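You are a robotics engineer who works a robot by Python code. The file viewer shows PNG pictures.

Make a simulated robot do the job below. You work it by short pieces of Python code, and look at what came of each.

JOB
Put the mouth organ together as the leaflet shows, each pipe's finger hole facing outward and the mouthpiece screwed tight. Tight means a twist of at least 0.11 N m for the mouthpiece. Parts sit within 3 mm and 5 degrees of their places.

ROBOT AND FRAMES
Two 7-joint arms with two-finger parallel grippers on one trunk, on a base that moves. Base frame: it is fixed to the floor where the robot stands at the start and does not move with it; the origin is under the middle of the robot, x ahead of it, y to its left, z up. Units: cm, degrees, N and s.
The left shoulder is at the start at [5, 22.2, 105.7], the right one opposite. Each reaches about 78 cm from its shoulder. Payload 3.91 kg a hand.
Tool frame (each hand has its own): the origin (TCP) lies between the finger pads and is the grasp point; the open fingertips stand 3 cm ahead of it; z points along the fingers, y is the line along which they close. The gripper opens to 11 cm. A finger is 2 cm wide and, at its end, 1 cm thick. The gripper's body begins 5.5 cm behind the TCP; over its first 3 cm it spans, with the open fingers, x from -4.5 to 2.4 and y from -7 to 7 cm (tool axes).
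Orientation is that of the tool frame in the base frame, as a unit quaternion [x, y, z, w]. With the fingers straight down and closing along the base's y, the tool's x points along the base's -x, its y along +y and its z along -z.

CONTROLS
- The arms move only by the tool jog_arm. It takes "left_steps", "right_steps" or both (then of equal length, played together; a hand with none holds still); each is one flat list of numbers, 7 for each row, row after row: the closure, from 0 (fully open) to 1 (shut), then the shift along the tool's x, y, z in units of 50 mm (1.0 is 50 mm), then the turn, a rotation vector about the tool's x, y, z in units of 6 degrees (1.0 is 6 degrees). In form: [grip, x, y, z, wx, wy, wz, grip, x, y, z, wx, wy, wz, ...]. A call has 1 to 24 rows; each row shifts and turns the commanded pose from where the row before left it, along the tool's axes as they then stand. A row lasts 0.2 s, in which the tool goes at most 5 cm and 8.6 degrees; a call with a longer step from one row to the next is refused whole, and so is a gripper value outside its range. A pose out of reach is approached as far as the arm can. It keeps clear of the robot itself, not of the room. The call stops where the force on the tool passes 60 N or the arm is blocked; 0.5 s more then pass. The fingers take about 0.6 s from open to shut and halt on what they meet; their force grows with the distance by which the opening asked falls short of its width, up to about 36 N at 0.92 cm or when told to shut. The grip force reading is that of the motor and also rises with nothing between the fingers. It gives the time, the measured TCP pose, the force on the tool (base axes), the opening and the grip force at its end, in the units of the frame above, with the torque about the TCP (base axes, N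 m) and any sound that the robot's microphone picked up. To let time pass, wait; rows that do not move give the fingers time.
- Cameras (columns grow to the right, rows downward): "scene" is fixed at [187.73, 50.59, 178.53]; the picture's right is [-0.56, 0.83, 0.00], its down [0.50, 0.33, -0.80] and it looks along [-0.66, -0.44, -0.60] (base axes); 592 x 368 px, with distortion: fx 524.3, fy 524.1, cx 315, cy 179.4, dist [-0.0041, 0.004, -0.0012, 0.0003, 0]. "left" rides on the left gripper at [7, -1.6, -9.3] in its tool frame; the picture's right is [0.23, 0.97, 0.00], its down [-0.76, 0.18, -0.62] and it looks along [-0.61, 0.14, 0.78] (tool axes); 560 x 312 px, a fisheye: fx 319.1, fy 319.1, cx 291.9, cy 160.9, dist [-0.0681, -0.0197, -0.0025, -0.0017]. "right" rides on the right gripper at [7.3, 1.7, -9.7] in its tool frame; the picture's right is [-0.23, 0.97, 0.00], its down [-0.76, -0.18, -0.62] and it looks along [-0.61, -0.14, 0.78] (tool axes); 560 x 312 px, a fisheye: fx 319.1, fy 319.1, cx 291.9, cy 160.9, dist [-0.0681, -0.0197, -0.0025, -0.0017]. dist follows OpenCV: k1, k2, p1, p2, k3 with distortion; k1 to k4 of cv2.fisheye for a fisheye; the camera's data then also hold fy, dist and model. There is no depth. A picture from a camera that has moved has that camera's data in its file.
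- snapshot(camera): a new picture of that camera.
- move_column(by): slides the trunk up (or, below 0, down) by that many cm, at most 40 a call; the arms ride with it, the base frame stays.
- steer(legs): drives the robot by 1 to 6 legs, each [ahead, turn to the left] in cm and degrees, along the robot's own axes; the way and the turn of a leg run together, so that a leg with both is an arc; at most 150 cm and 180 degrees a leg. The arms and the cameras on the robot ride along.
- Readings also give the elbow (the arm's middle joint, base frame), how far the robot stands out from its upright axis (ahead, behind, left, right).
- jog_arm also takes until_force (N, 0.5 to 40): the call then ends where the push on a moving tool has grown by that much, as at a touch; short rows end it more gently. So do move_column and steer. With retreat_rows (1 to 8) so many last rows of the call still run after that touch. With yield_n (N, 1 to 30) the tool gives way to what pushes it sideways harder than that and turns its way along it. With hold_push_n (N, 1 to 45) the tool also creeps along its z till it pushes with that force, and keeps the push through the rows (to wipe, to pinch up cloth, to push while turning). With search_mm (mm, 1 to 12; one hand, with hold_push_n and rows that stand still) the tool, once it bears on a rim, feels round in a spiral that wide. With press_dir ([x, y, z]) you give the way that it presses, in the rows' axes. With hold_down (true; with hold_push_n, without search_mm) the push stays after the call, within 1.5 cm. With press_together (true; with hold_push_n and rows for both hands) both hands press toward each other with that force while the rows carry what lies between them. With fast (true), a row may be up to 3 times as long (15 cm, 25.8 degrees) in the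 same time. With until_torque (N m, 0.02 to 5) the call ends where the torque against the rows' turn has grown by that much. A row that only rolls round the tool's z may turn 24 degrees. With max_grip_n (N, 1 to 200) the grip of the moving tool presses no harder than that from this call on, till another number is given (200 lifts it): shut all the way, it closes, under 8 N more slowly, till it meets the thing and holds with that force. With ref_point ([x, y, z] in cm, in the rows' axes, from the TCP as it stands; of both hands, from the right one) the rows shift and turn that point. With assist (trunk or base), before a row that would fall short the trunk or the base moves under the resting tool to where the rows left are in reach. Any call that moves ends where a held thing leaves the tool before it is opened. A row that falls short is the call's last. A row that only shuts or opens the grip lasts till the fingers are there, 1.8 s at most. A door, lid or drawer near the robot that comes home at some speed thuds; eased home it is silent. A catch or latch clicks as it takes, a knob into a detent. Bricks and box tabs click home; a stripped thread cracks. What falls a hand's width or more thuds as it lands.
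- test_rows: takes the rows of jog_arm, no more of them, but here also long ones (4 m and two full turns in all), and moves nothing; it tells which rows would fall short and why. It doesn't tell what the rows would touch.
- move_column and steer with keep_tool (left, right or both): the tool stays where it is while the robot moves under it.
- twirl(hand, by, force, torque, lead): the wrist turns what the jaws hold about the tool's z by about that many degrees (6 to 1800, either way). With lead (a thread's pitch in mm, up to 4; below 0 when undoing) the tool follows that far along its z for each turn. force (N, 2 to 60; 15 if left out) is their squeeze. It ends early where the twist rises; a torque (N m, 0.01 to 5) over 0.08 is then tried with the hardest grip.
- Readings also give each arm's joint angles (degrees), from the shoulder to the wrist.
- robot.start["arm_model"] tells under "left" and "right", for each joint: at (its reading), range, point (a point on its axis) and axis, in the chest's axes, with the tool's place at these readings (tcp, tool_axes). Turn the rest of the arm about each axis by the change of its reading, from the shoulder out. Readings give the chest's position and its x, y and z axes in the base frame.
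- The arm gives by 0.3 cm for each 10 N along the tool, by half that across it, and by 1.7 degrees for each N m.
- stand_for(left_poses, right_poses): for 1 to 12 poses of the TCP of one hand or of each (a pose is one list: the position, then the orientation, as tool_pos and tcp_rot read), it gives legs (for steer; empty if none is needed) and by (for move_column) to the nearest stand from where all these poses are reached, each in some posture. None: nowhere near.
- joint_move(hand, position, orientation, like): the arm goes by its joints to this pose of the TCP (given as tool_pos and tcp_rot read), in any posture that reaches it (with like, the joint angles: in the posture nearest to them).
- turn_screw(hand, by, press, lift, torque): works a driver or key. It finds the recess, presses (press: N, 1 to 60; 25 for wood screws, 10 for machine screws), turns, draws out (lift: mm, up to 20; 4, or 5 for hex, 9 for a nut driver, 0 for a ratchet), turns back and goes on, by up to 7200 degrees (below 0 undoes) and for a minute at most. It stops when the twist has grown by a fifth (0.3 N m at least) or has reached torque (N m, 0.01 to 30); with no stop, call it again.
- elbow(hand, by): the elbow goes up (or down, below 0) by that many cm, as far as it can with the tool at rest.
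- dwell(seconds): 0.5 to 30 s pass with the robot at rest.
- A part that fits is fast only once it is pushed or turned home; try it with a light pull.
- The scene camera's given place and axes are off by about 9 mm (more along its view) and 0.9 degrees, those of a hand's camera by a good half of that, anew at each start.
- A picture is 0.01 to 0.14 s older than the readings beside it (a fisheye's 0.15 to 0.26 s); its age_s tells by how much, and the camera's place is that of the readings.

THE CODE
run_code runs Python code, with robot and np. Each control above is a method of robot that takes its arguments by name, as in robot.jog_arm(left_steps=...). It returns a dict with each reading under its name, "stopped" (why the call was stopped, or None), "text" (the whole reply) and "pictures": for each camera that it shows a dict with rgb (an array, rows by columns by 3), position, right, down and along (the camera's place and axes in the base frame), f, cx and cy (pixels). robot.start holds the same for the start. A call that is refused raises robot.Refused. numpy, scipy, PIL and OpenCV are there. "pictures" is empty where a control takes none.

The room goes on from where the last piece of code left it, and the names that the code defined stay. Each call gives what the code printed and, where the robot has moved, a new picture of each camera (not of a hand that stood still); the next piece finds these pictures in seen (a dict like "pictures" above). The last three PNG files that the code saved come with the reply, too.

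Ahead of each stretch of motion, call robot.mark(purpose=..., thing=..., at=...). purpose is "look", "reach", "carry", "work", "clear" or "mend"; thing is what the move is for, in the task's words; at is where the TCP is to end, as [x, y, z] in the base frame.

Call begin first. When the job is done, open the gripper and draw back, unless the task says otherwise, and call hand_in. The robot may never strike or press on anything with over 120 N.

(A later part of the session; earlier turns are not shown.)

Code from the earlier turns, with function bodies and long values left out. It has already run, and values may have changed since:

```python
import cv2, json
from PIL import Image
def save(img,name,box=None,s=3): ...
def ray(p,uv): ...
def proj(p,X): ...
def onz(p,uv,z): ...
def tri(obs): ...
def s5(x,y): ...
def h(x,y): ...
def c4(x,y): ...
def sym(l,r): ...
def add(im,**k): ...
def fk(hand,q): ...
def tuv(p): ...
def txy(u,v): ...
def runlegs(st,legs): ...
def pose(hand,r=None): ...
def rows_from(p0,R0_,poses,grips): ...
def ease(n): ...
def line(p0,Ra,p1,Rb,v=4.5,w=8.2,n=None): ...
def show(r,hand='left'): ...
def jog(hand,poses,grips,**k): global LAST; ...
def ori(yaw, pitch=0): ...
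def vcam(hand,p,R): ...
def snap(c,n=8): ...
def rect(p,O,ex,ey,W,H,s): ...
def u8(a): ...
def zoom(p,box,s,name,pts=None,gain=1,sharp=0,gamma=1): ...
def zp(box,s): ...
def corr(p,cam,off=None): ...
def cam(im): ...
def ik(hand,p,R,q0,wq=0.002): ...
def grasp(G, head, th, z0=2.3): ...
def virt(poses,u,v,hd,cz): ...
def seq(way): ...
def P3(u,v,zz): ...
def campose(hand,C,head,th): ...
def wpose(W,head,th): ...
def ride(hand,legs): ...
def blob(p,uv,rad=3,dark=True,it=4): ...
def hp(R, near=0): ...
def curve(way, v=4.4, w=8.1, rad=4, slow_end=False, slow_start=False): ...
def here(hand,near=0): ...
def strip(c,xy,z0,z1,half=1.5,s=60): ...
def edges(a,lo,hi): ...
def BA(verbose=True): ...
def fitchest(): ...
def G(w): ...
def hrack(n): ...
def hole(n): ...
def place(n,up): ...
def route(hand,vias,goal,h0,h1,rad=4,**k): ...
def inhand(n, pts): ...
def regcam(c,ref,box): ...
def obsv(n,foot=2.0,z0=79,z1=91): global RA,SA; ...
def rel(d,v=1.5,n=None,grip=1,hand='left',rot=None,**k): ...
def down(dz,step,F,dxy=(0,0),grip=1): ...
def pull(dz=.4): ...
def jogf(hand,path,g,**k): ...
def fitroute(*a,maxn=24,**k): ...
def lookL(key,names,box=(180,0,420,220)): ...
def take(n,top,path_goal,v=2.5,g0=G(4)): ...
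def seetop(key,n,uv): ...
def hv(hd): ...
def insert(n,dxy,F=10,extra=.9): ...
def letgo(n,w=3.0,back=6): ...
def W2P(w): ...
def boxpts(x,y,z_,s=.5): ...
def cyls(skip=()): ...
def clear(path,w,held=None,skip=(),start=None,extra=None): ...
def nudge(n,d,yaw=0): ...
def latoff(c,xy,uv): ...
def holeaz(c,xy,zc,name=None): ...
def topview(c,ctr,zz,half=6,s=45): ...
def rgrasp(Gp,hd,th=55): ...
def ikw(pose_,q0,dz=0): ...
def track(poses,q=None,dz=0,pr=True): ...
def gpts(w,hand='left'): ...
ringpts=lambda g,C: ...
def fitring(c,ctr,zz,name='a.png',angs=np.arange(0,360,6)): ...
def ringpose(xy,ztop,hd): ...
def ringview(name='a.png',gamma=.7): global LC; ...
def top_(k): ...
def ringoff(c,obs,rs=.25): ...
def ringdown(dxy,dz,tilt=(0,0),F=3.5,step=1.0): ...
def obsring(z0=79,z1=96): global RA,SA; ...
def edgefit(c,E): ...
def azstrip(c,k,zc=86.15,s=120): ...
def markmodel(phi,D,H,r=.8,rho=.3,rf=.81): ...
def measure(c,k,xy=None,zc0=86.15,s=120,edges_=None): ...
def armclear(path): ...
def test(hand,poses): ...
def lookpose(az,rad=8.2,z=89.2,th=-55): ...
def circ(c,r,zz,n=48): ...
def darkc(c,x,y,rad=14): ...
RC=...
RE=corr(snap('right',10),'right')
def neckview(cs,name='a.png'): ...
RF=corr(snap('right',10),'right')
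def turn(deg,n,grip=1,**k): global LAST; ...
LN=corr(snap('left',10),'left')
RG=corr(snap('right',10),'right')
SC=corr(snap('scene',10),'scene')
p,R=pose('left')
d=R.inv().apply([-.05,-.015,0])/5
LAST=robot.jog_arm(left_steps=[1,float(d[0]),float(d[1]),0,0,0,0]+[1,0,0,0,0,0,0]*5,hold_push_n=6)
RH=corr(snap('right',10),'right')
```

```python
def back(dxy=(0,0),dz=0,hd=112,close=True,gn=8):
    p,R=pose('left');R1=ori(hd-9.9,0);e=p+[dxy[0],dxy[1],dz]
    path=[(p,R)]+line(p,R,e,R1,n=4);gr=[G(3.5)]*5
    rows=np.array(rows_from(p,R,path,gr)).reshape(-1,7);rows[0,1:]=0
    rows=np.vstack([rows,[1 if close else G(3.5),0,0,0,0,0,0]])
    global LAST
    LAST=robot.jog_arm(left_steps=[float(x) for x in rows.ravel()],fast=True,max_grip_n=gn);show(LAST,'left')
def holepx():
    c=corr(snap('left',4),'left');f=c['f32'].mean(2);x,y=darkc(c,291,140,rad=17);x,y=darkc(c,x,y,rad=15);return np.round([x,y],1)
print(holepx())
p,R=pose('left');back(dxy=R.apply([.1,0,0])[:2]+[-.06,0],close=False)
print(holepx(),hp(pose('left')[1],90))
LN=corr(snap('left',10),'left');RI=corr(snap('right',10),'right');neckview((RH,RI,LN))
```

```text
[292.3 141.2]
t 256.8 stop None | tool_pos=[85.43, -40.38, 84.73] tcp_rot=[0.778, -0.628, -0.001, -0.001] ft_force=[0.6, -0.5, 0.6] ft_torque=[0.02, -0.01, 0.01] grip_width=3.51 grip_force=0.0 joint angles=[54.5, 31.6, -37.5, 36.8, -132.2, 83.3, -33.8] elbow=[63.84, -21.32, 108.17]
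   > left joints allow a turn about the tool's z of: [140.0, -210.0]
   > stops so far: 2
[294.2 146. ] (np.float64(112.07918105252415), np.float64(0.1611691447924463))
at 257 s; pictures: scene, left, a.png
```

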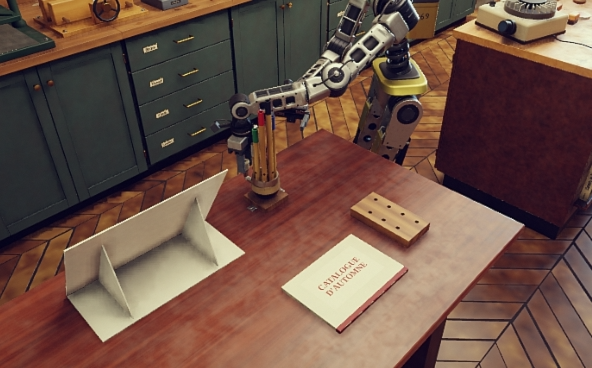

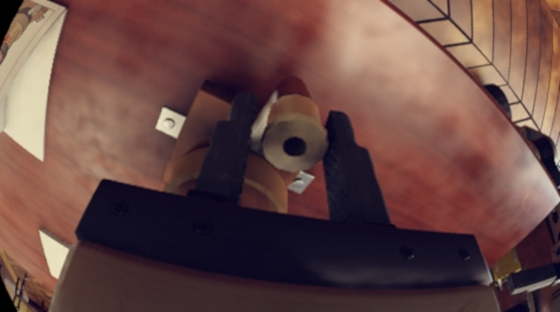

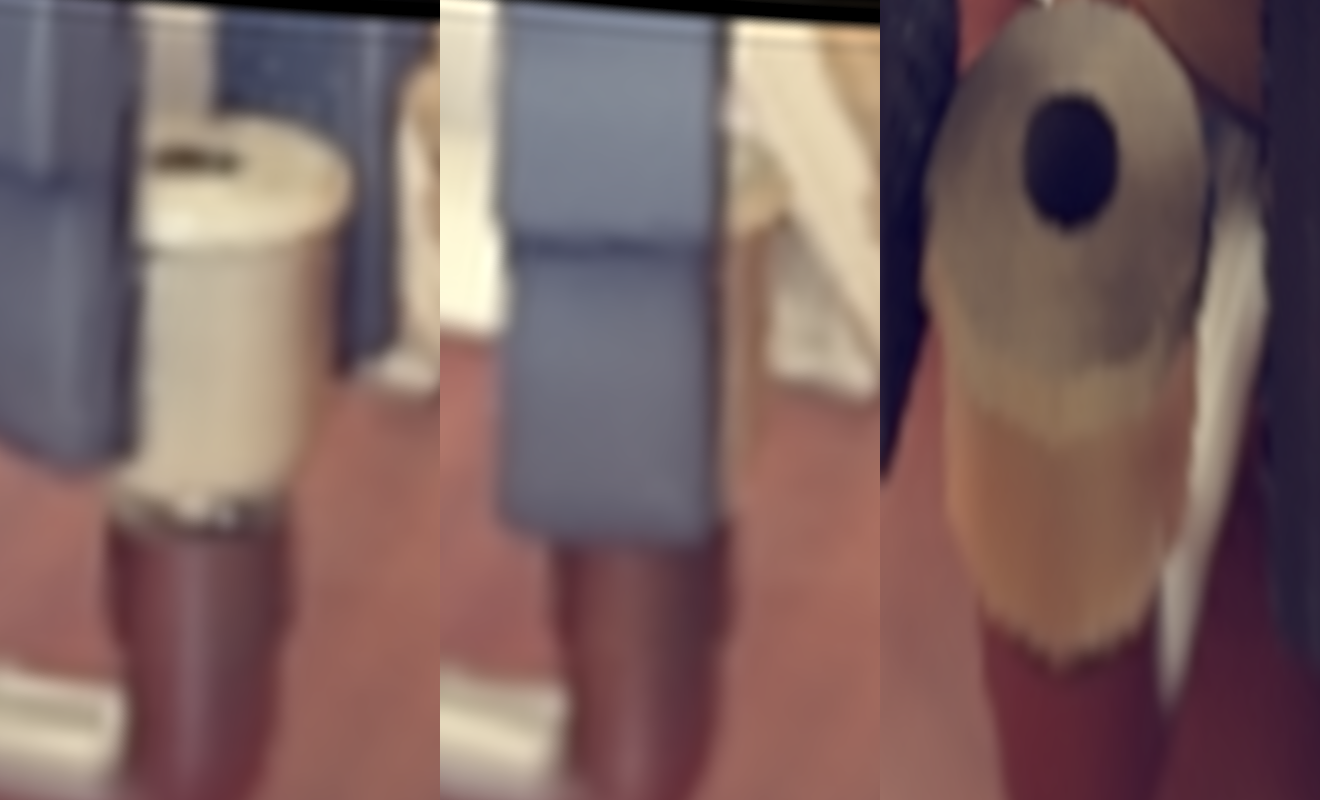

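```python
LAST=robot.jog_arm(left_steps=[1,0,.14/5,0,0,0,0,1,0,0,0,0,0,0]+[1,0,0,0,0,0,0]*3,max_grip_n=9);show(LAST,'left');print(holepx())
TOT=41;RS=[RH]
def stroke(push=3):
    global TOT
    h0=hp(pose('left')[1],90)[0]
    turn(h0-63,7,until_torque=.07,**(dict(hold_push_n=push) if push else {}))
    TOT+=h0-hp(pose('left')[1],90)[0];print('TOT',round(TOT),holepx());RS.append(corr(snap('right',8),'right'))
    return LAST['stopped']
if not stroke():
    back();print(holepx());stroke()
neckview(RS[-3:])
```

```text
t 257.8 stop None | tool_pos=[85.39, -40.41, 84.65] tcp_rot=[0.778, -0.628, -0.001, 0.0] ft_force=[0.6, -0.3, 0.4] ft_torque=[-0.01, 0.0, -0.01] grip_width=2.65 grip_force=9.8 joint angles=[54.2, 31.8, -37.5, 37.5, -132.1, 83.4, -33.4] elbow=[63.69, -21.26, 108.18]
   > left joints allow a turn about the tool's z of: [140.0, -210.0]
   > stops so far: 2
[290.  145.8]
t 259.6 stop None | tool_pos=[85.4, -40.49, 84.6] tcp_rot=[-0.445, 0.896, -0.001, 0.003] ft_force=[1.2, -2.4, 4.5] ft_torque=[0.02, 0.05, 0.04] grip_width=2.65 grip_force=9.6 joint angles=[55.9, 33.1, -44.2, 37.1, -126.5, 81.5, -81.8] elbow=[64.24, -21.53, 109.05]
   > left joints allow a turn about the tool's z of: [90.0, -260.0]
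   > stops so far: 2
(np.float64(62.722177313251045), np.float64(0.25681628556709846)) None
TOT 90 [291.1 147.7]
t 261.9 stop None | tool_pos=[85.26, -40.29, 84.37] tcp_rot=[0.779, -0.627, -0.002, -0.001] ft_force=[-2.9, 2.0, 1.1] ft_torque=[0.01, -0.02, 0.0] grip_width=2.63 grip_force=9.7 joint angles=[55.2, 32.3, -41.2, 36.7, -129.1, 82.4, -33.0] elbow=[64.27, -21.73, 108.6]
   > left joints allow a turn about the tool's z of: [140.0, -210.0]
   > stops so far: 2
[290.4 146.6]
t 263.7 stop None | tool_pos=[85.43, -40.4, 84.47] tcp_rot=[-0.446, 0.895, 0.001, -0.001] ft_force=[3.9, 1.3, 3.9] ft_torque=[0.06, -0.15, 0.01] grip_width=2.63 grip_force=9.4 joint angles=[56.9, 33.3, -47.2, 35.9, -123.9, 80.5, -81.8] elbow=[64.47, -21.48, 109.29]
   > left joints allow a turn about the tool's z of: [90.0, -260.0]
   > stops so far: 2
(np.float64(62.876288058238394), np.float64(-0.05145491999177729)) None
TOT 140 [291.6 148.8]
at 264 s; pictures: scene, left, a.png
```

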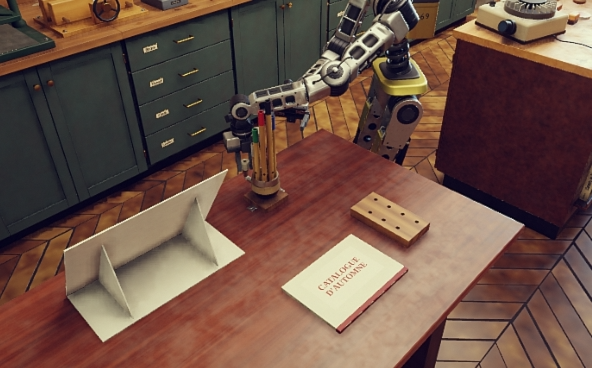

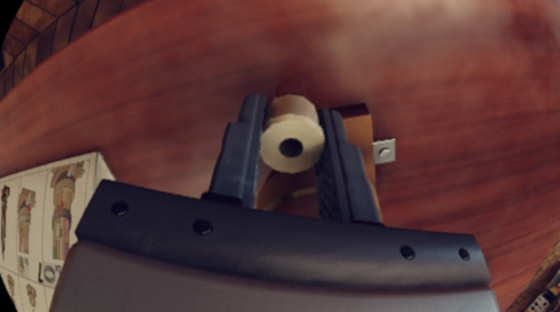

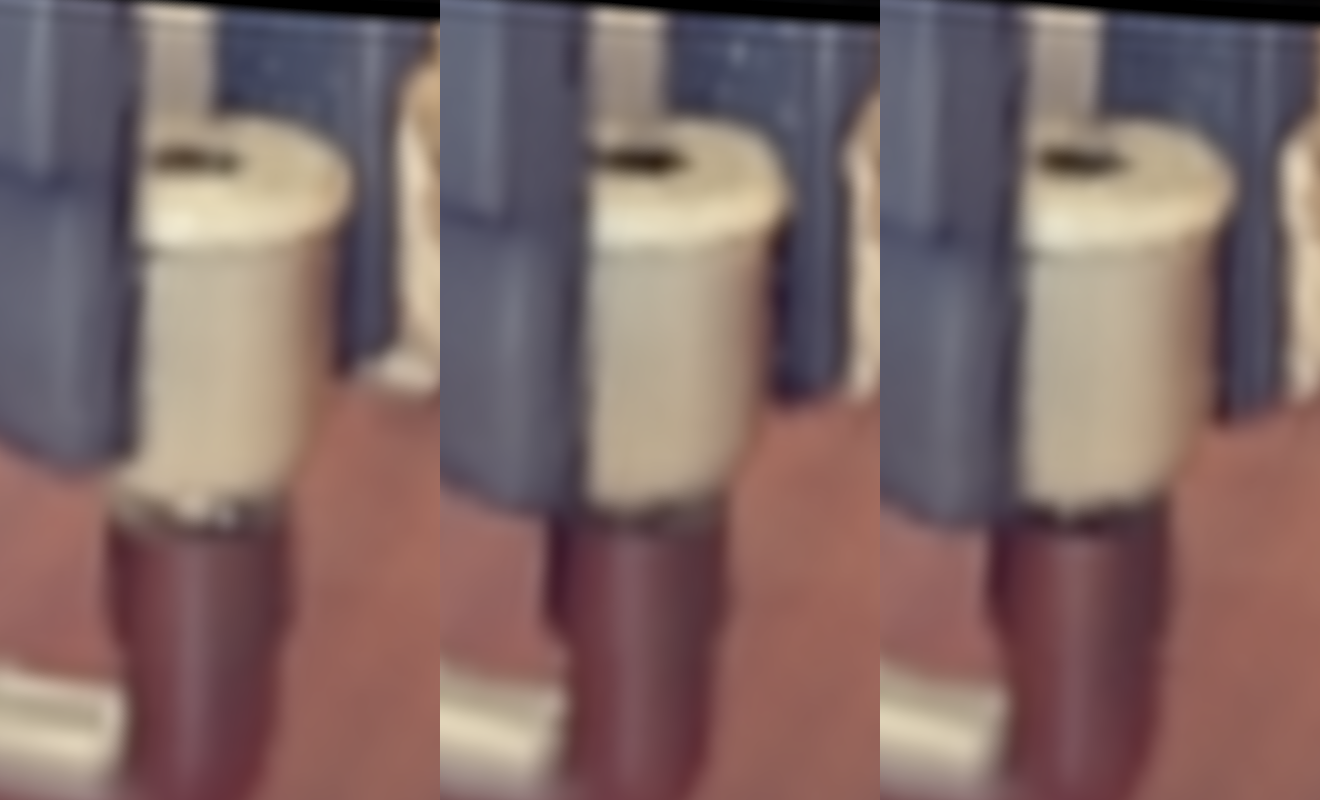

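```python
def sink(c,ref):
    out=[]
    for box in((358,2,378,24),(335,44,380,68)):
        A=ref['f32'].mean(2).astype(np.float32);B=c['f32'].mean(2).astype(np.float32)
        if box[1]==2: box=(361,8,372,22)
        T=cv2.resize(A[box[1]:box[3],box[0]:box[2]],None,fx=10,fy=10,interpolation=cv2.INTER_CUBIC)[10:-10,10:-10]
        I=cv2.resize(B[box[1]-3:box[3]+7,box[0]-2:box[2]+2],None,fx=10,fy=10,interpolation=cv2.INTER_CUBIC)
        m=cv2.matchTemplate(I,T,cv2.TM_CCOEFF_NORMED);_,v,_,l=cv2.minMaxLoc(m);out.append(((l[1]-40)/10,round(v,2)))
    return round((out[0][0]-out[1][0])/8.4,3),out
print([sink(c,RS[0]) for c in RS[1:]])
LAST=robot.jog_arm(left_steps=[1,0,0,-.15/5,0,0,0]*2+[1,0,0,0,0,0,0]*3);show(LAST,'left');print(LAST['left_mean force'],holepx())
RJ=corr(snap('right',8),'right');print(sink(RJ,RS[0]));neckview((RS[-1],RJ))
```

```text
[(0.0, [(-0.3, 0.97), (-0.3, 0.97)]), (0.024, [(-0.1, 0.99), (-0.3, 0.97)])]
t 264.7 stop None | tool_pos=[85.42, -40.4, 84.47] tcp_rot=[-0.445, 0.896, 0.001, 0.0] ft_force=[3.3, -0.8, 0.4] ft_torque=[0.01, -0.11, 0.01] grip_width=2.63 grip_force=9.3 joint angles=[56.8, 33.5, -47.3, 36.3, -123.8, 80.6, -81.6] elbow=[64.46, -21.26, 109.54]
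   > left joints allow a turn about the tool's z of: [90.0, -260.0]
   > stops so far: 2
[3.88, -0.85, 0.24] [291.5 148.7]
(0.024, [(-0.2, 0.99), (-0.4, 0.97)])
at 265 s; pictures: scene, a.png
```

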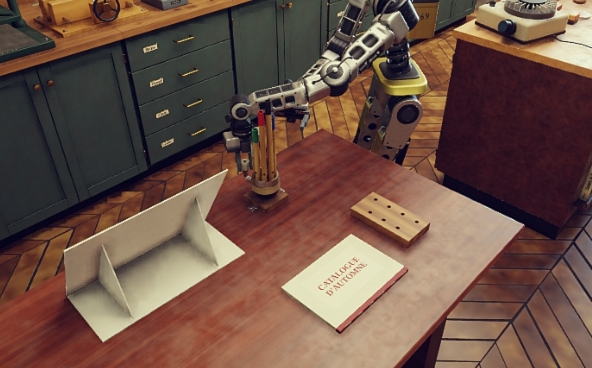

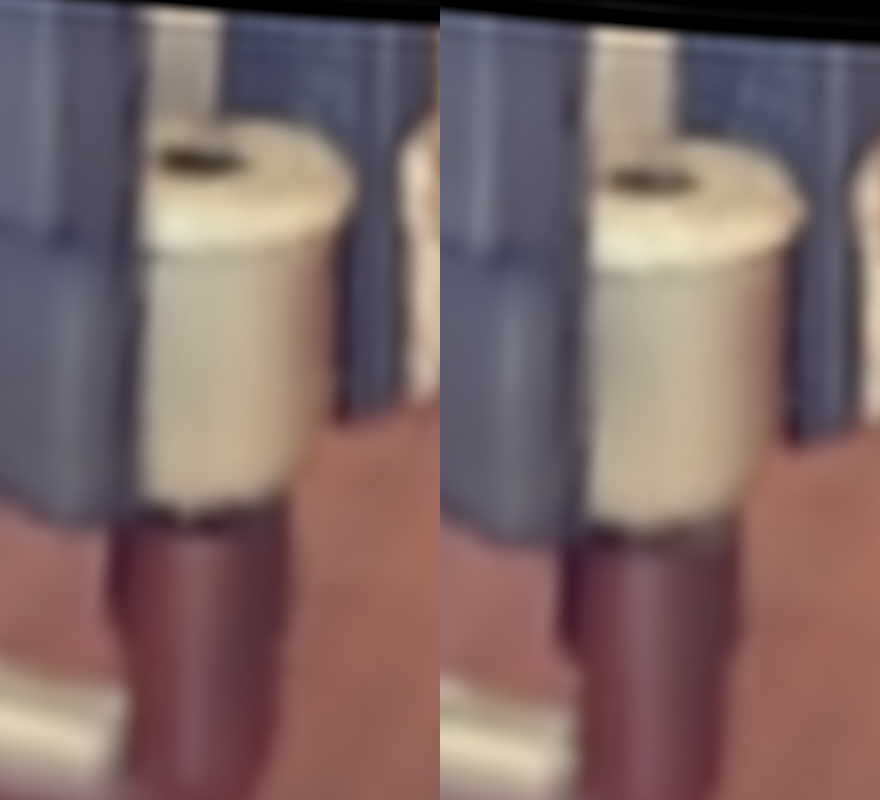

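```python
LAST=robot.jog_arm(left_steps=[1,0,0,-.15/5,0,0,0]*2+[1,0,0,0,0,0,0]*3);show(LAST,'left');print(LAST['left_mean force'],holepx())
RJ=corr(snap('right',8),'right');print(sink(RJ,RS[0]));neckview((RS[-1],RJ))
```

```text
t 265.8 stop None | tool_pos=[85.42, -40.4, 84.47] tcp_rot=[-0.446, 0.895, 0.0, -0.001] ft_force=[4.6, -2.4, -5.4] ft_torque=[-0.02, -0.11, 0.03] grip_width=2.63 grip_force=9.2 joint angles=[56.7, 33.7, -47.3, 36.8, -123.7, 80.8, -81.3] elbow=[64.34, -21.01, 109.11]
   > left joints allow a turn about the tool's z of: [90.0, -260.0]
   > stops so far: 2
[4.81, -2.54, -5.77] [291.6 148.8]
(0.036, [(-0.5, 0.98), (-0.8, 0.97)])
at 266 s; pictures: scene, a.png
```

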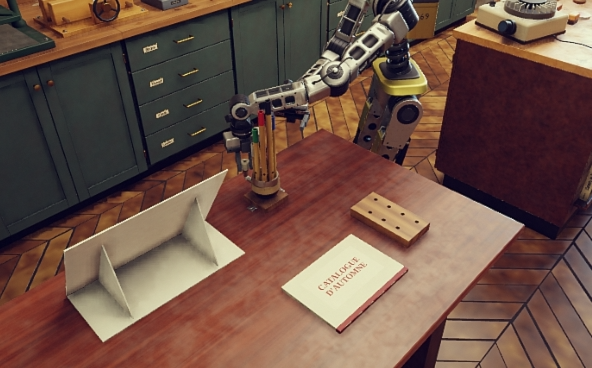

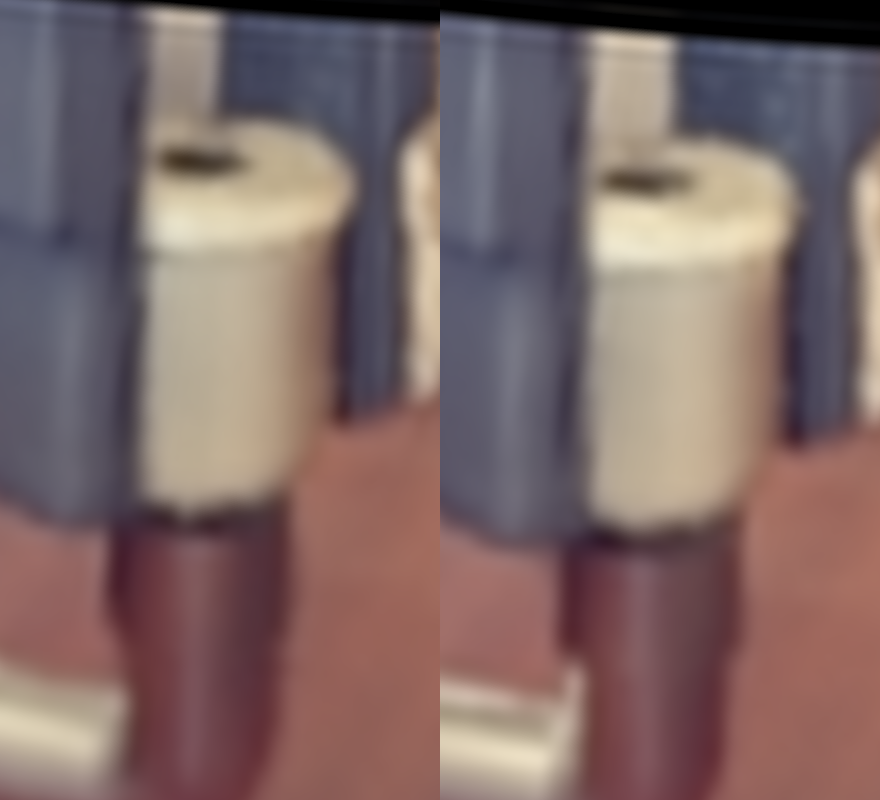

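```python
def cycle(shift=(0,0,0),lo=62.5,hi=114.5,n=5,thr=.07):
    global LAST,TOT
    p,R=pose('left');h0=hp(R,90)[0];d=R.inv().apply(shift)/5;go=G(3.4)
    rows=[[go,*d,0,0,0]]+([[go,0,0,0,0,0,0]] if np.any(shift) else [])
    rows+=[[go,0,0,0,0,0,-(hi-h0)*f/6] for f in(.3,.42,.28)]+[[1,0,0,0,0,0,0]]
    rows+=[[1,0,0,0,0,0,(hi-lo)*f/6] for f in np.diff(np.r_[0,ease(n)])]
    LAST=robot.jog_arm(left_steps=[float(x) for x in np.ravel(rows)],until_torque=thr)
    p,R=pose('left');h=hp(R,90)[0];TOT+=hi-h;RS.append(corr(snap('right',6),'right'))
    snd=[l for l in LAST['text'].split('\n') if 'sound' in l or 'heard' in l]
    print('t',LAST['time'],'TOT',round(TOT),'h %.1f'%h,p,LAST['left_ft_force'],LAST['left_ft_torque'],LAST['left_grip_width'],LAST['left_grip_force'],holepx(),sink(RS[-1],RS[0]),LAST['stopped'],snd)
    return LAST['stopped']
st=cycle((.07,-.04,0))
for i in range(5):
    if st: break
    st=cycle()
neckview((RS[0],RS[-4],RS[-1]))
```

```text
t 270.6 TOT 192 h 62.1 [ 85.28 -40.49  84.86] [1.8, -1.7, 0.2] [-0.05, 0.07, 0.01] 2.55 9.3 [291.5 145.3] (0.024, [(0.1, 0.98), (-0.1, 0.98)]) None []
t 274.1 TOT 244 h 62.5 [ 85.27 -40.49  84.87] [1.3, -2.5, -0.2] [-0.03, 0.04, 0.0] 2.65 6.2 [291.2 144.8] (0.06, [(0.1, 0.97), (-0.4, 0.97)]) None []
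t 278.2 TOT 296 h 62.8 [ 85.3  -40.47  84.85] [1.0, -1.3, -0.3] [-0.01, -0.02, -0.02] 2.52 10.3 [291.5 144.5] (0.083, [(0.3, 0.98), (-0.4, 0.98)]) None []
t 281.9 TOT 348 h 62.8 [ 85.29 -40.42  84.93] [-0.4, -1.4, 1.0] [0.01, 0.03, 0.03] 2.64 9.1 [291.6 142.6] (0.107, [(0.4, 0.98), (-0.5, 0.97)]) None []
t 285.9 TOT 400 h 62.1 [ 85.28 -40.44  84.91] [0.0, -0.3, 0.0] [-0.01, 0.01, 0.0] 2.58 9.0 [291.5 142.7] (0.131, [(0.8, 0.97), (-0.3, 0.98)]) None []
t 289.6 TOT 452 h 62.5 [ 85.35 -40.39  84.95] [-0.7, -0.8, -0.1] [-0.04, 0.02, 0.01] 2.63 6.3 [291.2 144. ] (0.143, [(0.9, 0.97), (-0.3, 0.98)]) None []
at 290 s; pictures: scene, left, a.png
```

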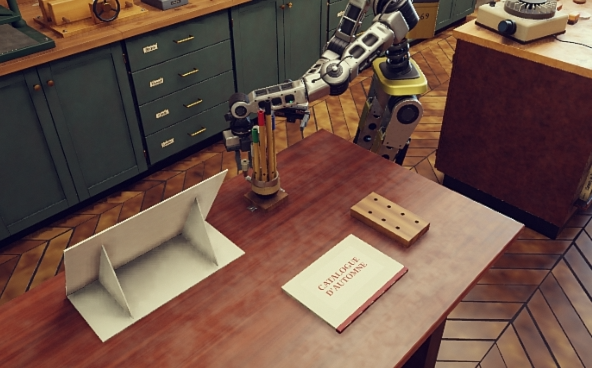

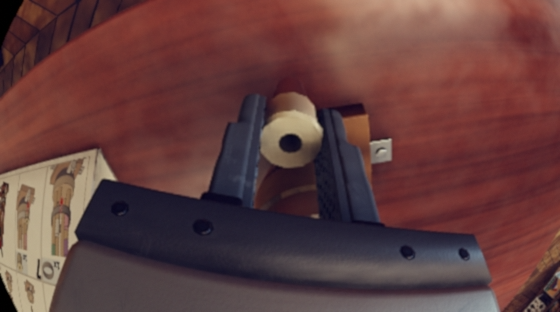

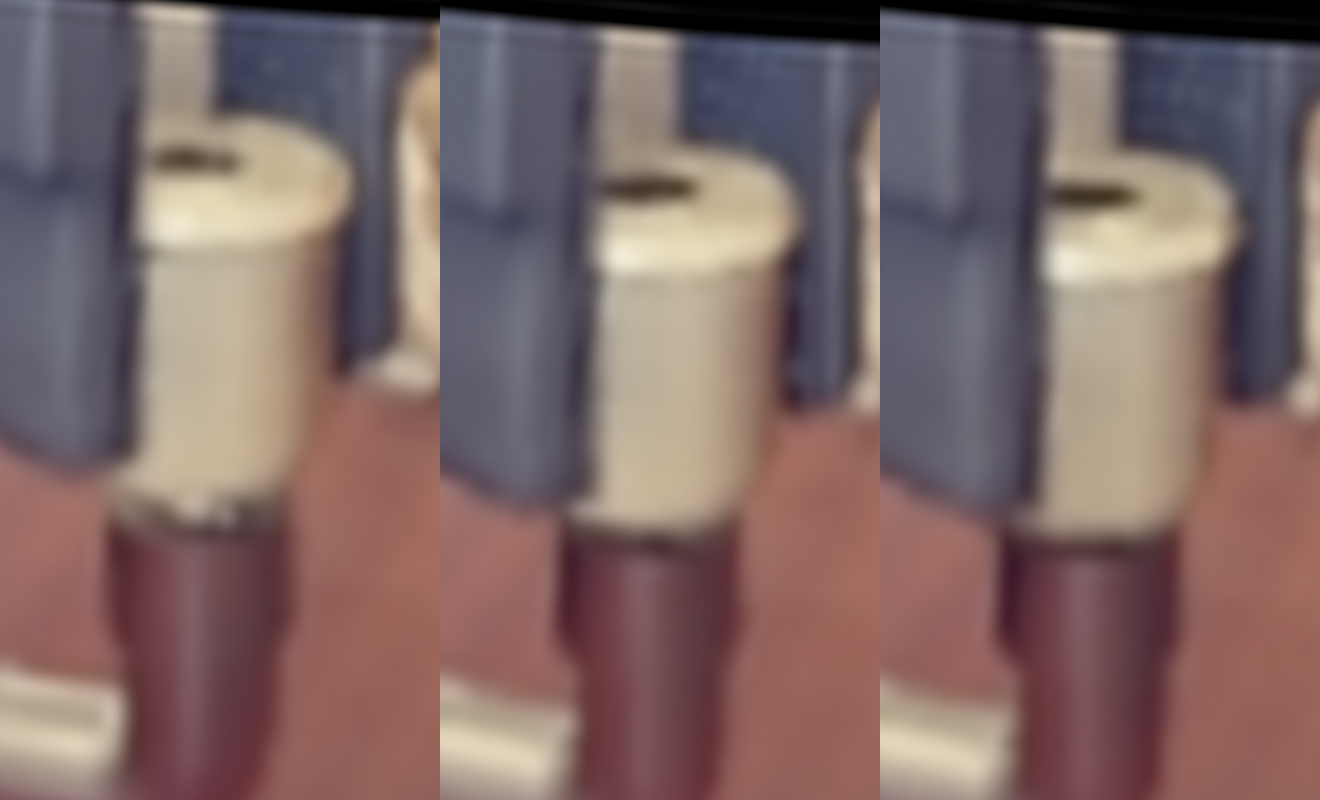

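```python
for i in range(10):
    st=cycle((0,0,-.12) if i in(0,6) else (0,0,0))
    if st or LAST['left_ft_torque'][2]>.07: break
neckview((RS[0],RS[-4],RS[-1]))
```

```text
t 293.3 TOT 504 h 62.6 [ 85.37 -40.28  84.63] [0.6, -0.1, 0.3] [0.01, 0.01, 0.01] 2.6 9.5 [291.6 143.7] (0.167, [(1.1, 0.99), (-0.3, 0.97)]) None []
t 296.9 TOT 556 h 62.6 [ 85.34 -40.31  84.62] [0.7, -2.0, 0.2] [-0.04, -0.07, 0.0] 2.6 10.0 [291.4 144.7] (0.155, [(1.2, 0.97), (-0.1, 0.98)]) None []
t 300.3 TOT 608 h 62.4 [ 85.35 -40.3   84.62] [0.1, -0.3, -0.6] [0.01, 0.01, 0.0] 2.65 4.9 [291.5 143.8] (0.202, [(1.6, 0.97), (-0.1, 0.98)]) None []
t 303.9 TOT 660 h 62.5 [ 85.34 -40.6   84.76] [-1.0, -0.8, -0.1] [0.03, -0.03, 0.03] 2.56 9.3 [291.3 145. ] (0.214, [(1.5, 0.96), (-0.3, 0.97)]) None []
t 307.5 TOT 712 h 62.6 [ 85.28 -40.38  84.79] [1.4, -2.9, 0.8] [-0.04, -0.01, 0.03] 2.64 9.6 [291.3 143.6] (0.25, [(1.7, 0.96), (-0.4, 0.97)]) None []
t 311.5 TOT 764 h 62.5 [ 85.32 -40.35  84.76] [1.1, -0.4, 0.5] [0.01, -0.04, 0.0] 2.52 9.5 [291.5 142.9] (0.262, [(1.8, 0.98), (-0.4, 0.98)]) None []
t 315.4 TOT 816 h 62.6 [ 85.32 -40.34  84.78] [1.0, 0.2, 2.0] [0.06, -0.02, -0.04] 2.64 9.0 [291.5 142.4] (0.286, [(2.1, 0.96), (-0.3, 0.98)]) None []
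t 319.1 TOT 868 h 62.4 [ 85.45 -40.44  84.57] [3.7, -1.8, -0.2] [0.03, -0.04, 0.02] 2.57 8.7 [291.6 142.8] (0.298, [(2.2, 0.94), (-0.3, 0.97)]) None []
t 323.1 TOT 920 h 62.7 [ 85.41 -40.49  84.57] [1.0, -1.4, 0.2] [0.01, 0.0, -0.01] 2.63 6.0 [291.3 143.9] (0.321, [(2.4, 0.92), (-0.3, 0.97)]) None []
t 327.1 TOT 972 h 62.4 [ 85.43 -40.41  84.58] [0.7, -1.6, -0.2] [-0.08, 0.02, -0.04] 2.6 9.3 [291.5 143.7] (0.333, [(2.5, 0.92), (-0.3, 0.97)]) None []
at 327 s; pictures: scene, a.png
```

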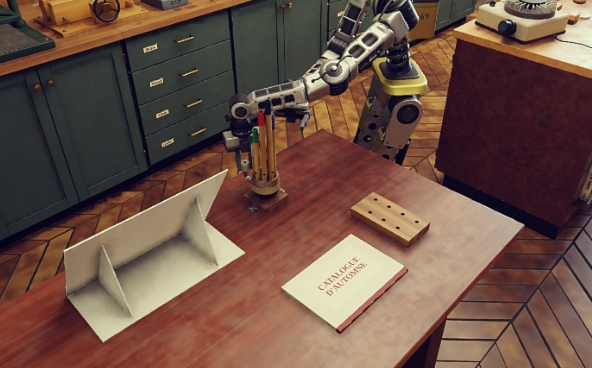

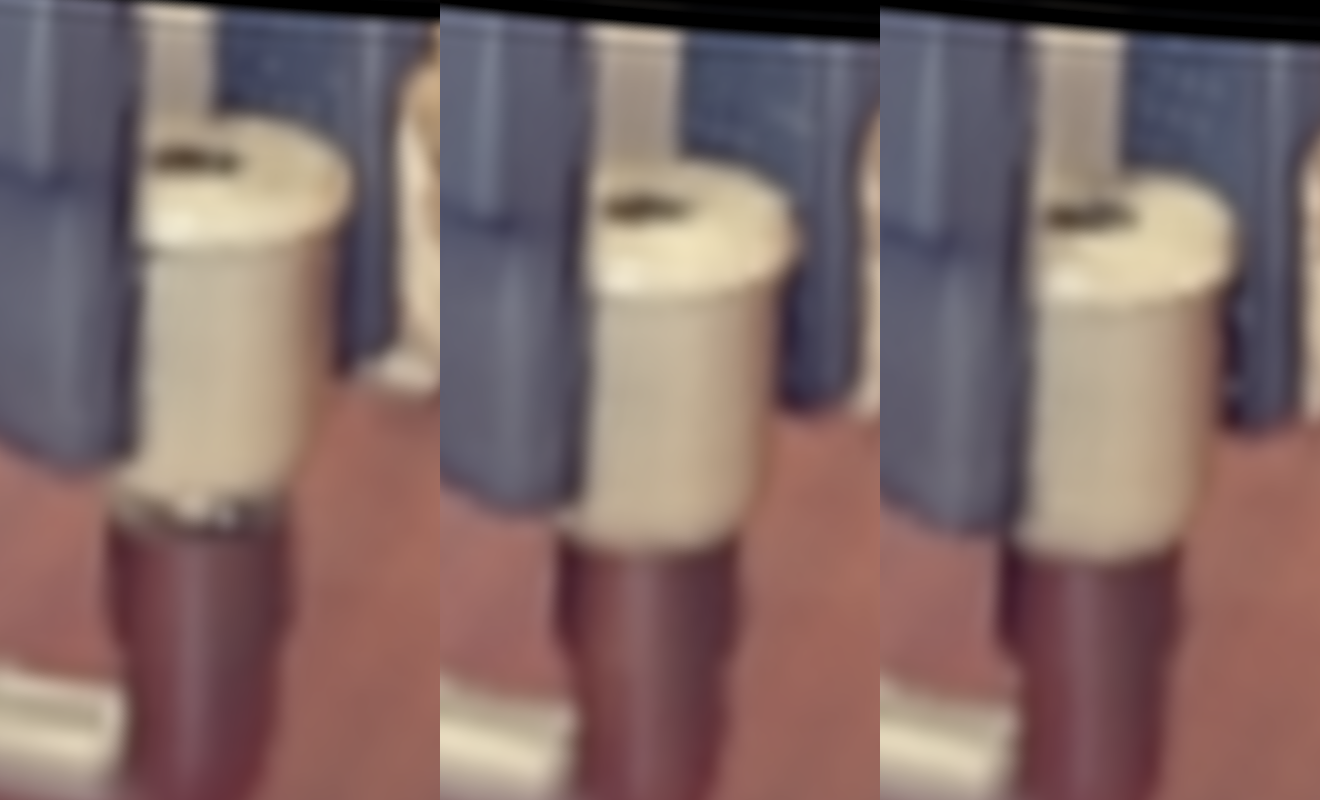

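```python
for i in range(8):
    st=cycle(n=6)
    if st or LAST['left_ft_torque'][2]>.07: break
neckview((RS[0],RS[-4],RS[-1]))
```

```text
t 331.2 TOT 1024 h 62.4 [ 85.39 -40.41  84.75] [1.2, -1.4, -0.2] [-0.09, -0.09, -0.01] 2.58 9.7 [291.2 141.8] (0.357, [(2.6, 0.93), (-0.4, 0.97)]) None []
t 335.2 TOT 1076 h 62.4 [ 85.39 -40.39  84.72] [1.0, -3.5, 0.1] [-0.01, -0.01, 0.05] 2.65 5.6 [291.6 141.8] (0.381, [(3.0, 0.89), (-0.2, 0.98)]) None []
t 338.9 TOT 1111 h 79.1 [ 85.4  -40.35  84.72] [-1.4, 0.9, 0.1] [-0.07, -0.07, -0.14] 2.53 8.9 [291.7 140.3] (0.393, [(3.2, 0.86), (-0.1, 0.98)]) stopped in row 11 (left hand): the torque grew by the amount asked; the commanded pose is now the measured one []
at 339 s; pictures: scene, left, a.png
```

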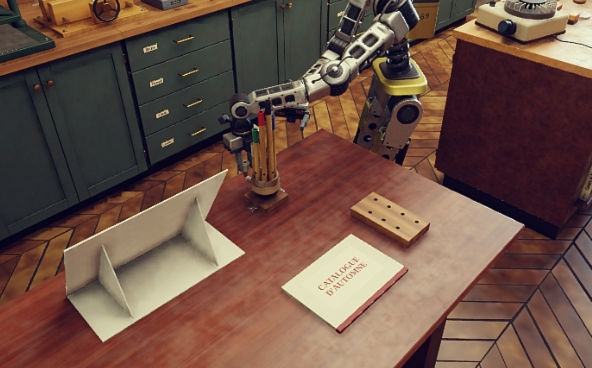

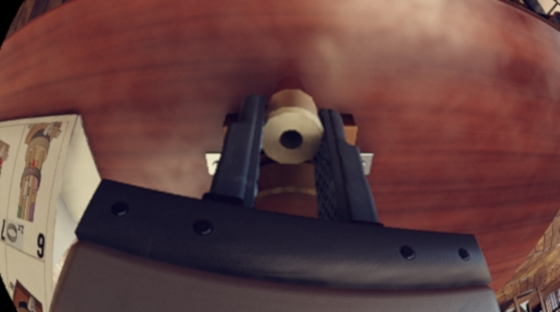

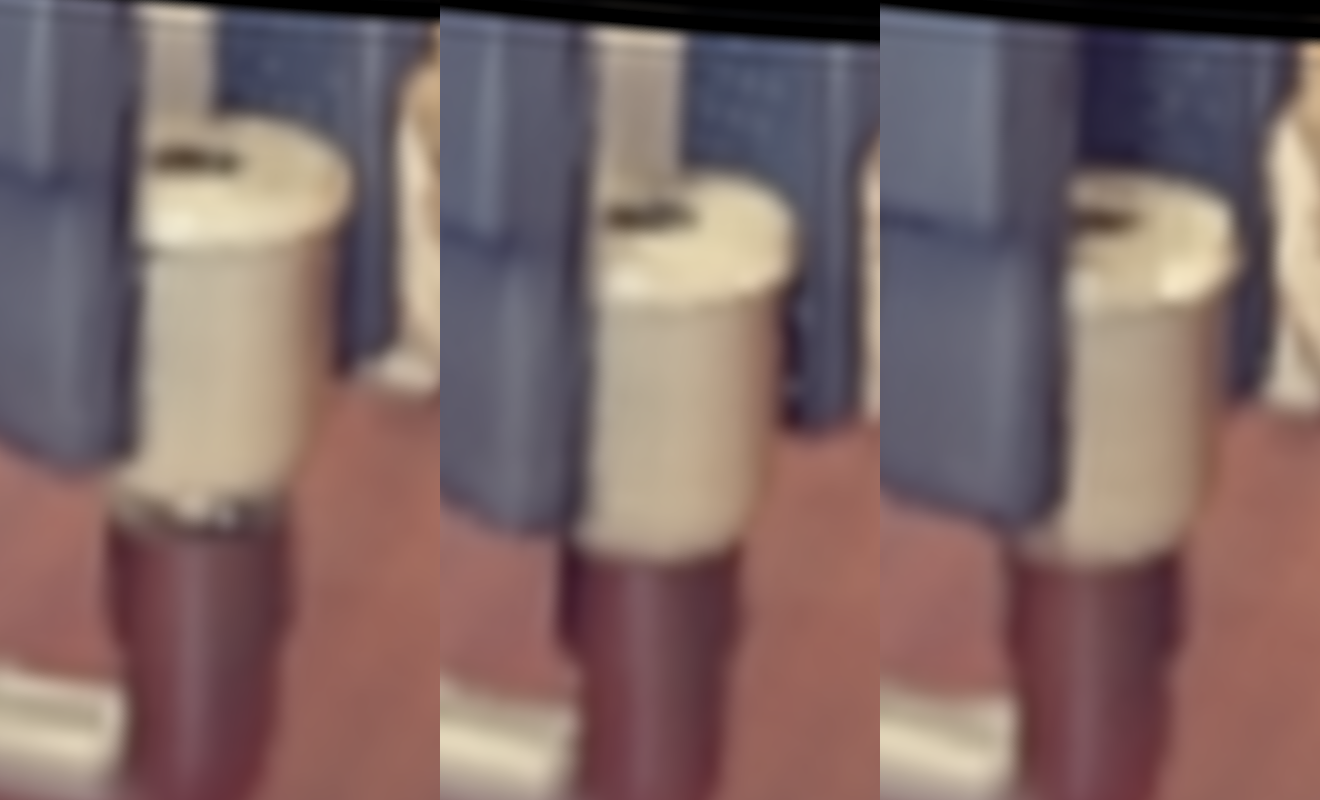

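```python
def tq(n=12):
    T=[robot.snapshot(camera='left')['left_ft_torque'] for _ in range(n)];return np.mean(T,0).round(3),np.std(T,0).round(3)
print(LAST['text'][-400:]);print(tq())
LS=[snap('left',6)]
for i in range(8):
    LAST=robot.jog_arm(left_steps=[1,0,0,0,0,0,.5/6]*2+[1,0,0,0,0,0,0]);T=tq()
    print('h %.2f'%hp(pose('left')[1],90)[0],T,LAST['left_ft_force'],LAST['left_grip_width'],LAST['left_grip_force'],[l for l in LAST['text'].split('\n') if 'sound' in l or 'crack' in l]);LS.append(snap('left',6))
    if T[0][2]>.15: break
Image.fromarray(np.hstack([zoom(c,(255,85,330,170),7,None) for c in(LS[0],LS[-1])])).save('a.png')
```

```text
tool's z of: [110.0, -240.0]
trunk travel left (down, up): [-46.4, 1.8]
robot x, y, heading: [18.1, -24.33, -50.3]
stands out: [62.8, 29.3, 46.3, 29.3]
chest position: [18.24, -24.4, 122.2]
chest axes: [[0.6387, -0.7695, 0.0001], [0.7695, 0.6387, 0.0], [-0.0001, 0.0, 1.0]]
stops so far: 2
stopped in row 11 (left hand): the torque grew by the amount asked; the commanded pose is now the measured one
Traceback (most recent call last):
  File "code136", line 3, in <module>
    print(LAST['text'][-400:]);print(tq())
                                     ~~^^
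  File "code136", line 2, in tq
    T=[robot.snapshot(camera='left')['left_ft_torque'] for _ in range(n)];return np.mean(T,0).round(3),np.std(T,0).round(3)
       ~~~~~~~~~~~~~~~~~~~~~~~~~~~~~^^^^^^^^^^^^^^^^^^
KeyError: 'left_ft_torque'
at 339 s; pictures: none, as the robot has not moved
```

```python
LS=[snap('left',6)]
for i in range(10):
    LAST=robot.jog_arm(left_steps=[1,0,0,0,0,0,.5/6]*2+[1,0,0,0,0,0,0]);T=LAST['left_ft_torque']
    print('h %.2f'%hp(pose('left')[1],90)[0],T,LAST['left_ft_force'],LAST['left_grip_width'],LAST['left_grip_force'],[l for l in LAST['text'].split('\n') if 'sound' in l or 'crack' in l]);LS.append(snap('left',6))
    if T[2]>.16: break
Image.fromarray(np.hstack([zoom(c,(255,85,330,170),7,None) for c in(LS[0],LS[-1])])).save('a.png')
```

```text
h 78.55 [0.03, -0.02, 0.12] [2.1, 0.8, 0.0] 2.53 9.3 []
h 77.31 [0.08, -0.14, 0.15] [1.8, 1.8, -0.3] 2.53 9.0 []
h 76.49 [0.06, 0.01, 0.06] [-0.4, 0.7, 1.7] 2.52 8.9 []
h 75.50 [-0.03, 0.04, 0.13] [0.2, -0.3, 2.3] 2.53 8.9 []
h 74.83 [-0.01, -0.02, 0.1] [2.9, 1.4, 3.0] 2.53 9.0 []
h 73.40 [0.05, -0.02, 0.12] [-0.2, 0.6, 2.1] 2.53 9.6 []
h 72.32 [0.04, 0.0, 0.2] [0.1, 0.5, 2.1] 2.53 8.9 []
at 344 s; pictures: scene, left, a.png
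```

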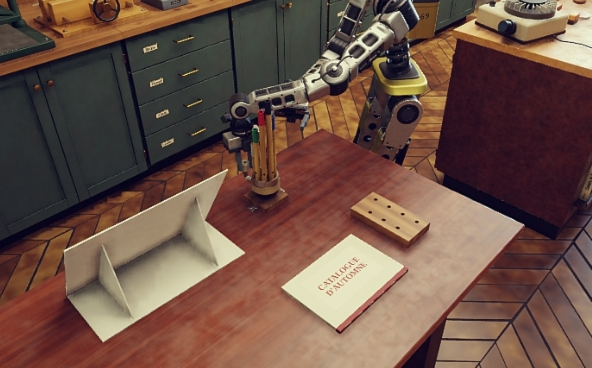

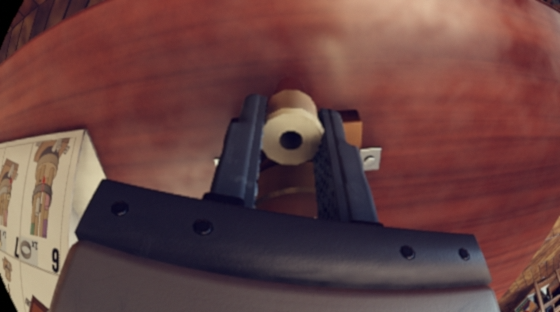

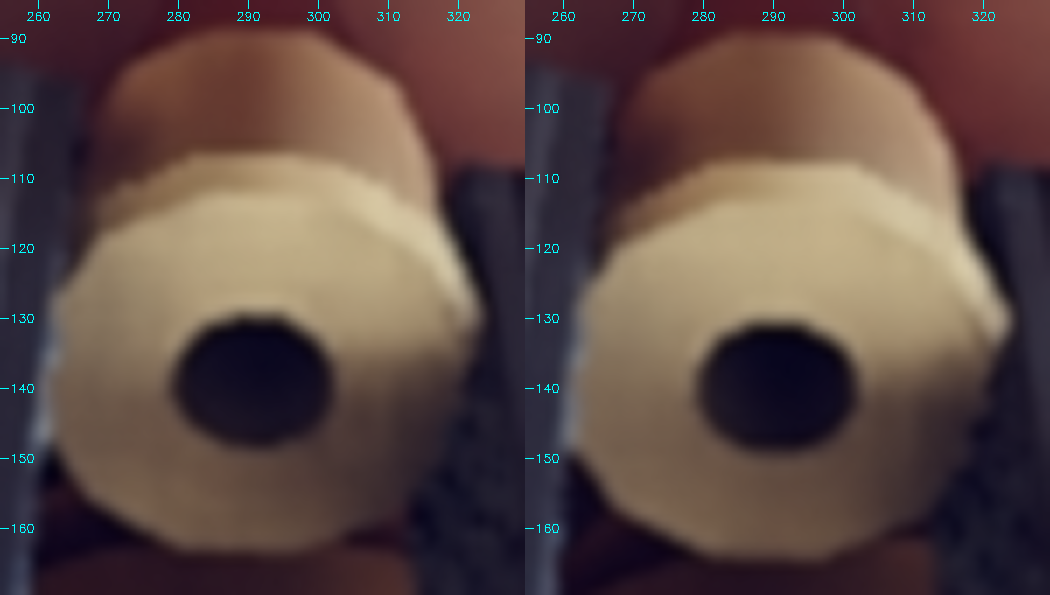

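```python
T=[]
for i in range(4):
    LAST=robot.dwell(seconds=.5);T.append(LAST['left_ft_torque'])
print(np.array(T),np.mean(T,0));print(LAST['text'][:500])
```

```text
[[ 0.03 -0.05  0.13]
 [ 0.08 -0.02  0.12]
 [ 0.06 -0.01  0.12]
 [ 0.04 -0.02  0.1 ]] [ 0.052 -0.025  0.117]
time: 346.4
left_tool_pos: [85.4, -40.4, 84.7]
left_tcp_rot: [-0.517, 0.856, 0.003, 0.002]
left_ft_force: [0.2, -0.1, 3.0]
left_mean force: [0.57, 0.11, 2.45]
left_ft_torque: [0.04, -0.02, 0.1]
left_grip_width: 2.53
left_grip_force: 9.5
left_joint angles: [57.6, 33.6, -49.4, 36.0, -122.5, 80.6, -71.8]
left_elbow: [64.65, -21.81, 109.44]
right_tool_pos: [61.34, -41.85, 86.46]
right_tcp_rot: [0.724, 0.137, 0.665, -0.122]
right_ft_force: [0.2, 0.2, 0.1]
right_mean force: [0.41, 0.19, 0.02]
right_ft
at 346 s; pictures: scene
```

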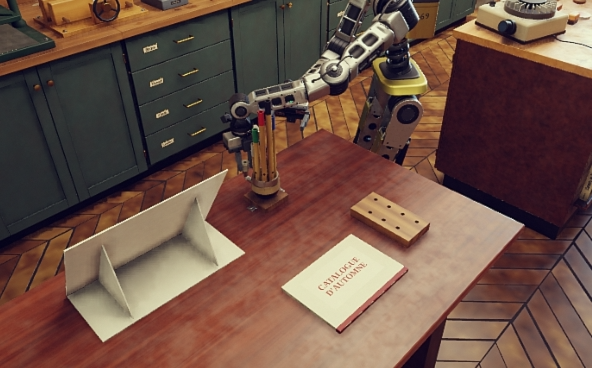

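```python
def phase(s):
    c=corr(s,'left');hx=darkc(c,291,140,rad=15);zt=83.75
    p,R=None,None;C=onz(c,(290.6,hx[1]),zt);ex=np.array(c['right'])*[1,1,0];ex/=np.linalg.norm(ex);ey=np.cross([0,0,1],ex)
    A=np.radians(np.r_[np.arange(-150,-30,1.)]);rr=np.linspace(1.15,1.7,56);out=[]
    from scipy.ndimage import map_coordinates
    for a in A:
        px=np.array([proj(c,C+r_*(np.cos(a)*ex+np.sin(a)*ey)) for r_ in(rr[0],rr[-1])]);px=np.linspace(px[0],px[1],56)
        v=map_coordinates(c['f32'][...,1],[px[:,1],px[:,0]],order=1);g_=np.clip(-np.gradient(v),0,None)**2;out.append((g_*rr).sum()/g_.sum())
    B=np.c_[np.ones_like(A),np.cos(A),np.sin(A),np.cos(12*A),np.sin(12*A)];k=np.linalg.lstsq(B,np.array(out),rcond=None)[0]
    return round(np.degrees(np.arctan2(k[4],k[3]))/12,1),round(np.hypot(k[3],k[4]),3)
print([phase(s) for s in LS])
std=set(l.split(':')[0] for l in LAST['text'].split('\n'))
for i in range(4):
    LAST=robot.jog_arm(left_steps=([1,0,0,0,0,0,0] if i==0 else [])+[1,0,0,0,0,0,.75/6]*3+[1,0,0,0,0,0,0],max_grip_n=20);T=[LAST['left_ft_torque'][2]];ex=[l for l in LAST['text'].split('\n') if l.split(':')[0] not in std]
    LAST=robot.dwell(seconds=.5);T.append(LAST['left_ft_torque'][2]);LS.append(snap('left',6))
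    print('h %.2f'%hp(pose('left')[1],90)[0],T,LAST['left_ft_force'],LAST['left_grip_width'],LAST['left_grip_force'],phase(LS[-1]),ex)
    if np.mean(T)>.165: break
Image.fromarray(np.hstack([zoom(c,(255,85,330,170),7,None) for c in(LS[7],LS[-1])])).save('a.png')
```

```text
[(np.float64(12.0), np.float64(0.021)), (np.float64(12.5), np.float64(0.023)), (np.float64(11.7), np.float64(0.021)), (np.float64(12.1), np.float64(0.019)), (np.float64(12.2), np.float64(0.02)), (np.float64(12.2), np.float64(0.019)), (np.float64(12.8), np.float64(0.017)), (np.float64(12.6), np.float64(0.015))]
h 70.31 [0.16, 0.15] [2.9, 1.1, 2.7] 2.51 17.4 (np.float64(12.0), np.float64(0.014)) ["left joints allow a turn about the tool's z of: [100.0, -250.0]"]
h 68.05 [0.18, 0.19] [0.6, 0.5, 2.1] 2.51 17.5 (np.float64(12.1), np.float64(0.014)) ["left joints allow a turn about the tool's z of: [90.0, -250.0]"]
at 349 s; pictures: scene, left, a.png
```

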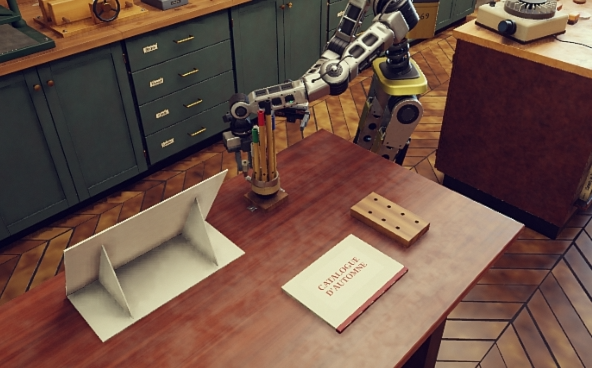

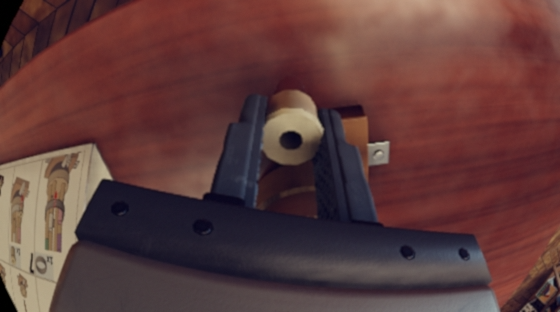

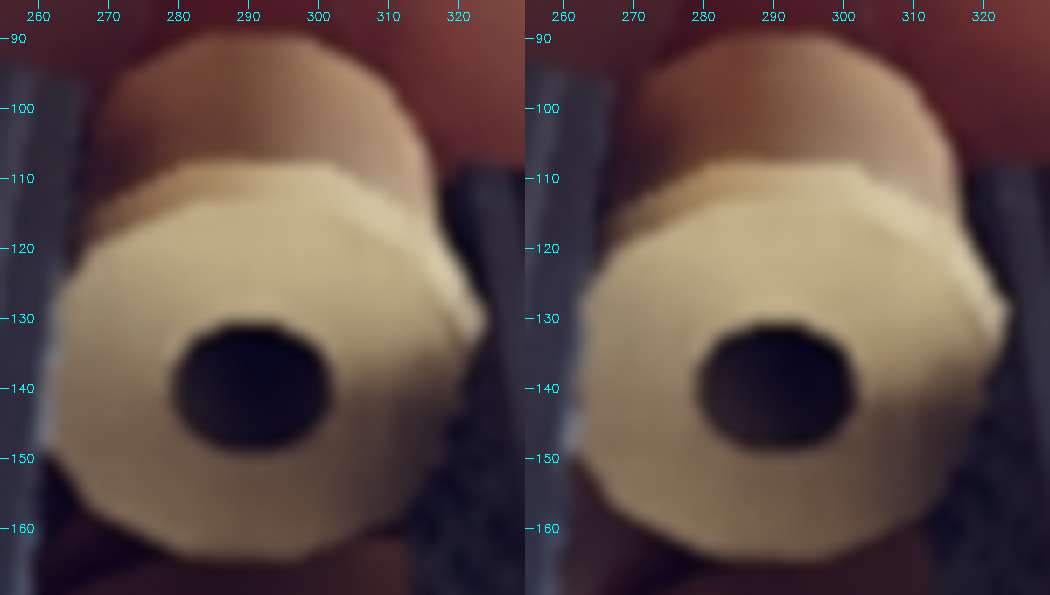

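```python
p,R=pose('left');g=(P3(35,-1,96),ori(62-9.9,15))
path=fitroute('left',[[p[0]-.1,p[1]-.5,89,69,0]],g,68,62,rad=2,v=2.8,maxn=18)
c1=clear(path,6);armclear(path)
if c1>.3 and test('left',path):
    robot.mark(purpose='clear',thing='mouthpiece',at=[float(x) for x in g[0]])
    rows=[G(6),0,0,0,0,0,0]+list(rows_from(p,R,path+[path[-1]]*2,G(8)))
    LAST=robot.jog_arm(left_steps=[float(x) for x in rows]);show(LAST,'left')
    LZ=corr(snap('left',10),'left');RZ=corr(snap('right',12),'right');SZ=corr(snap('scene',12),'scene')
    Image.fromarray(np.vstack([zoom(c,(245,0,395,70),8,None) for c in(RC,RZ)])).save('a.png')
    Image.fromarray(np.hstack([zoom(c,(232,95,292,205),9,None,gamma=.8) for c in(SC,SZ)])).save('b.png')
    zoom(LZ,(200,40,390,220),5,'c.png',gamma=.8)
```

```text
rows 9 w 8.1
clear [(('body', 'pink'), (0.64, 0)), (('back', 'pink'), (1.73, 0)), (('back', 'purple'), (1.81, 0)), (('back', 'white'), (1.84, 0)), (('body', 'white'), (2.12, 0)), (('body', 'purple'), (2.16, 0))]
forearm axis to pipes 7.7 [  60.   30.  -51.   70. -135.  110.  -53.]
every row is in reach
t 352.2 stop None | tool_pos=[74.76, -47.2, 95.89] tcp_rot=[-0.432, 0.893, 0.056, 0.115] ft_force=[0.2, 0.8, -0.3] ft_torque=[0.0, -0.01, 0.0] grip_width=8.03 grip_force=0.2 joint angles=[63.8, 32.5, -58.5, 69.7, -127.9, 106.6, -50.9] elbow=[64.92, -23.12, 111.54]
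   > left joints allow a turn about the tool's z of: [120.0, -230.0]
   > stops so far: 2
at 352 s; pictures: scene, left, a.png, b.png, c.png
```

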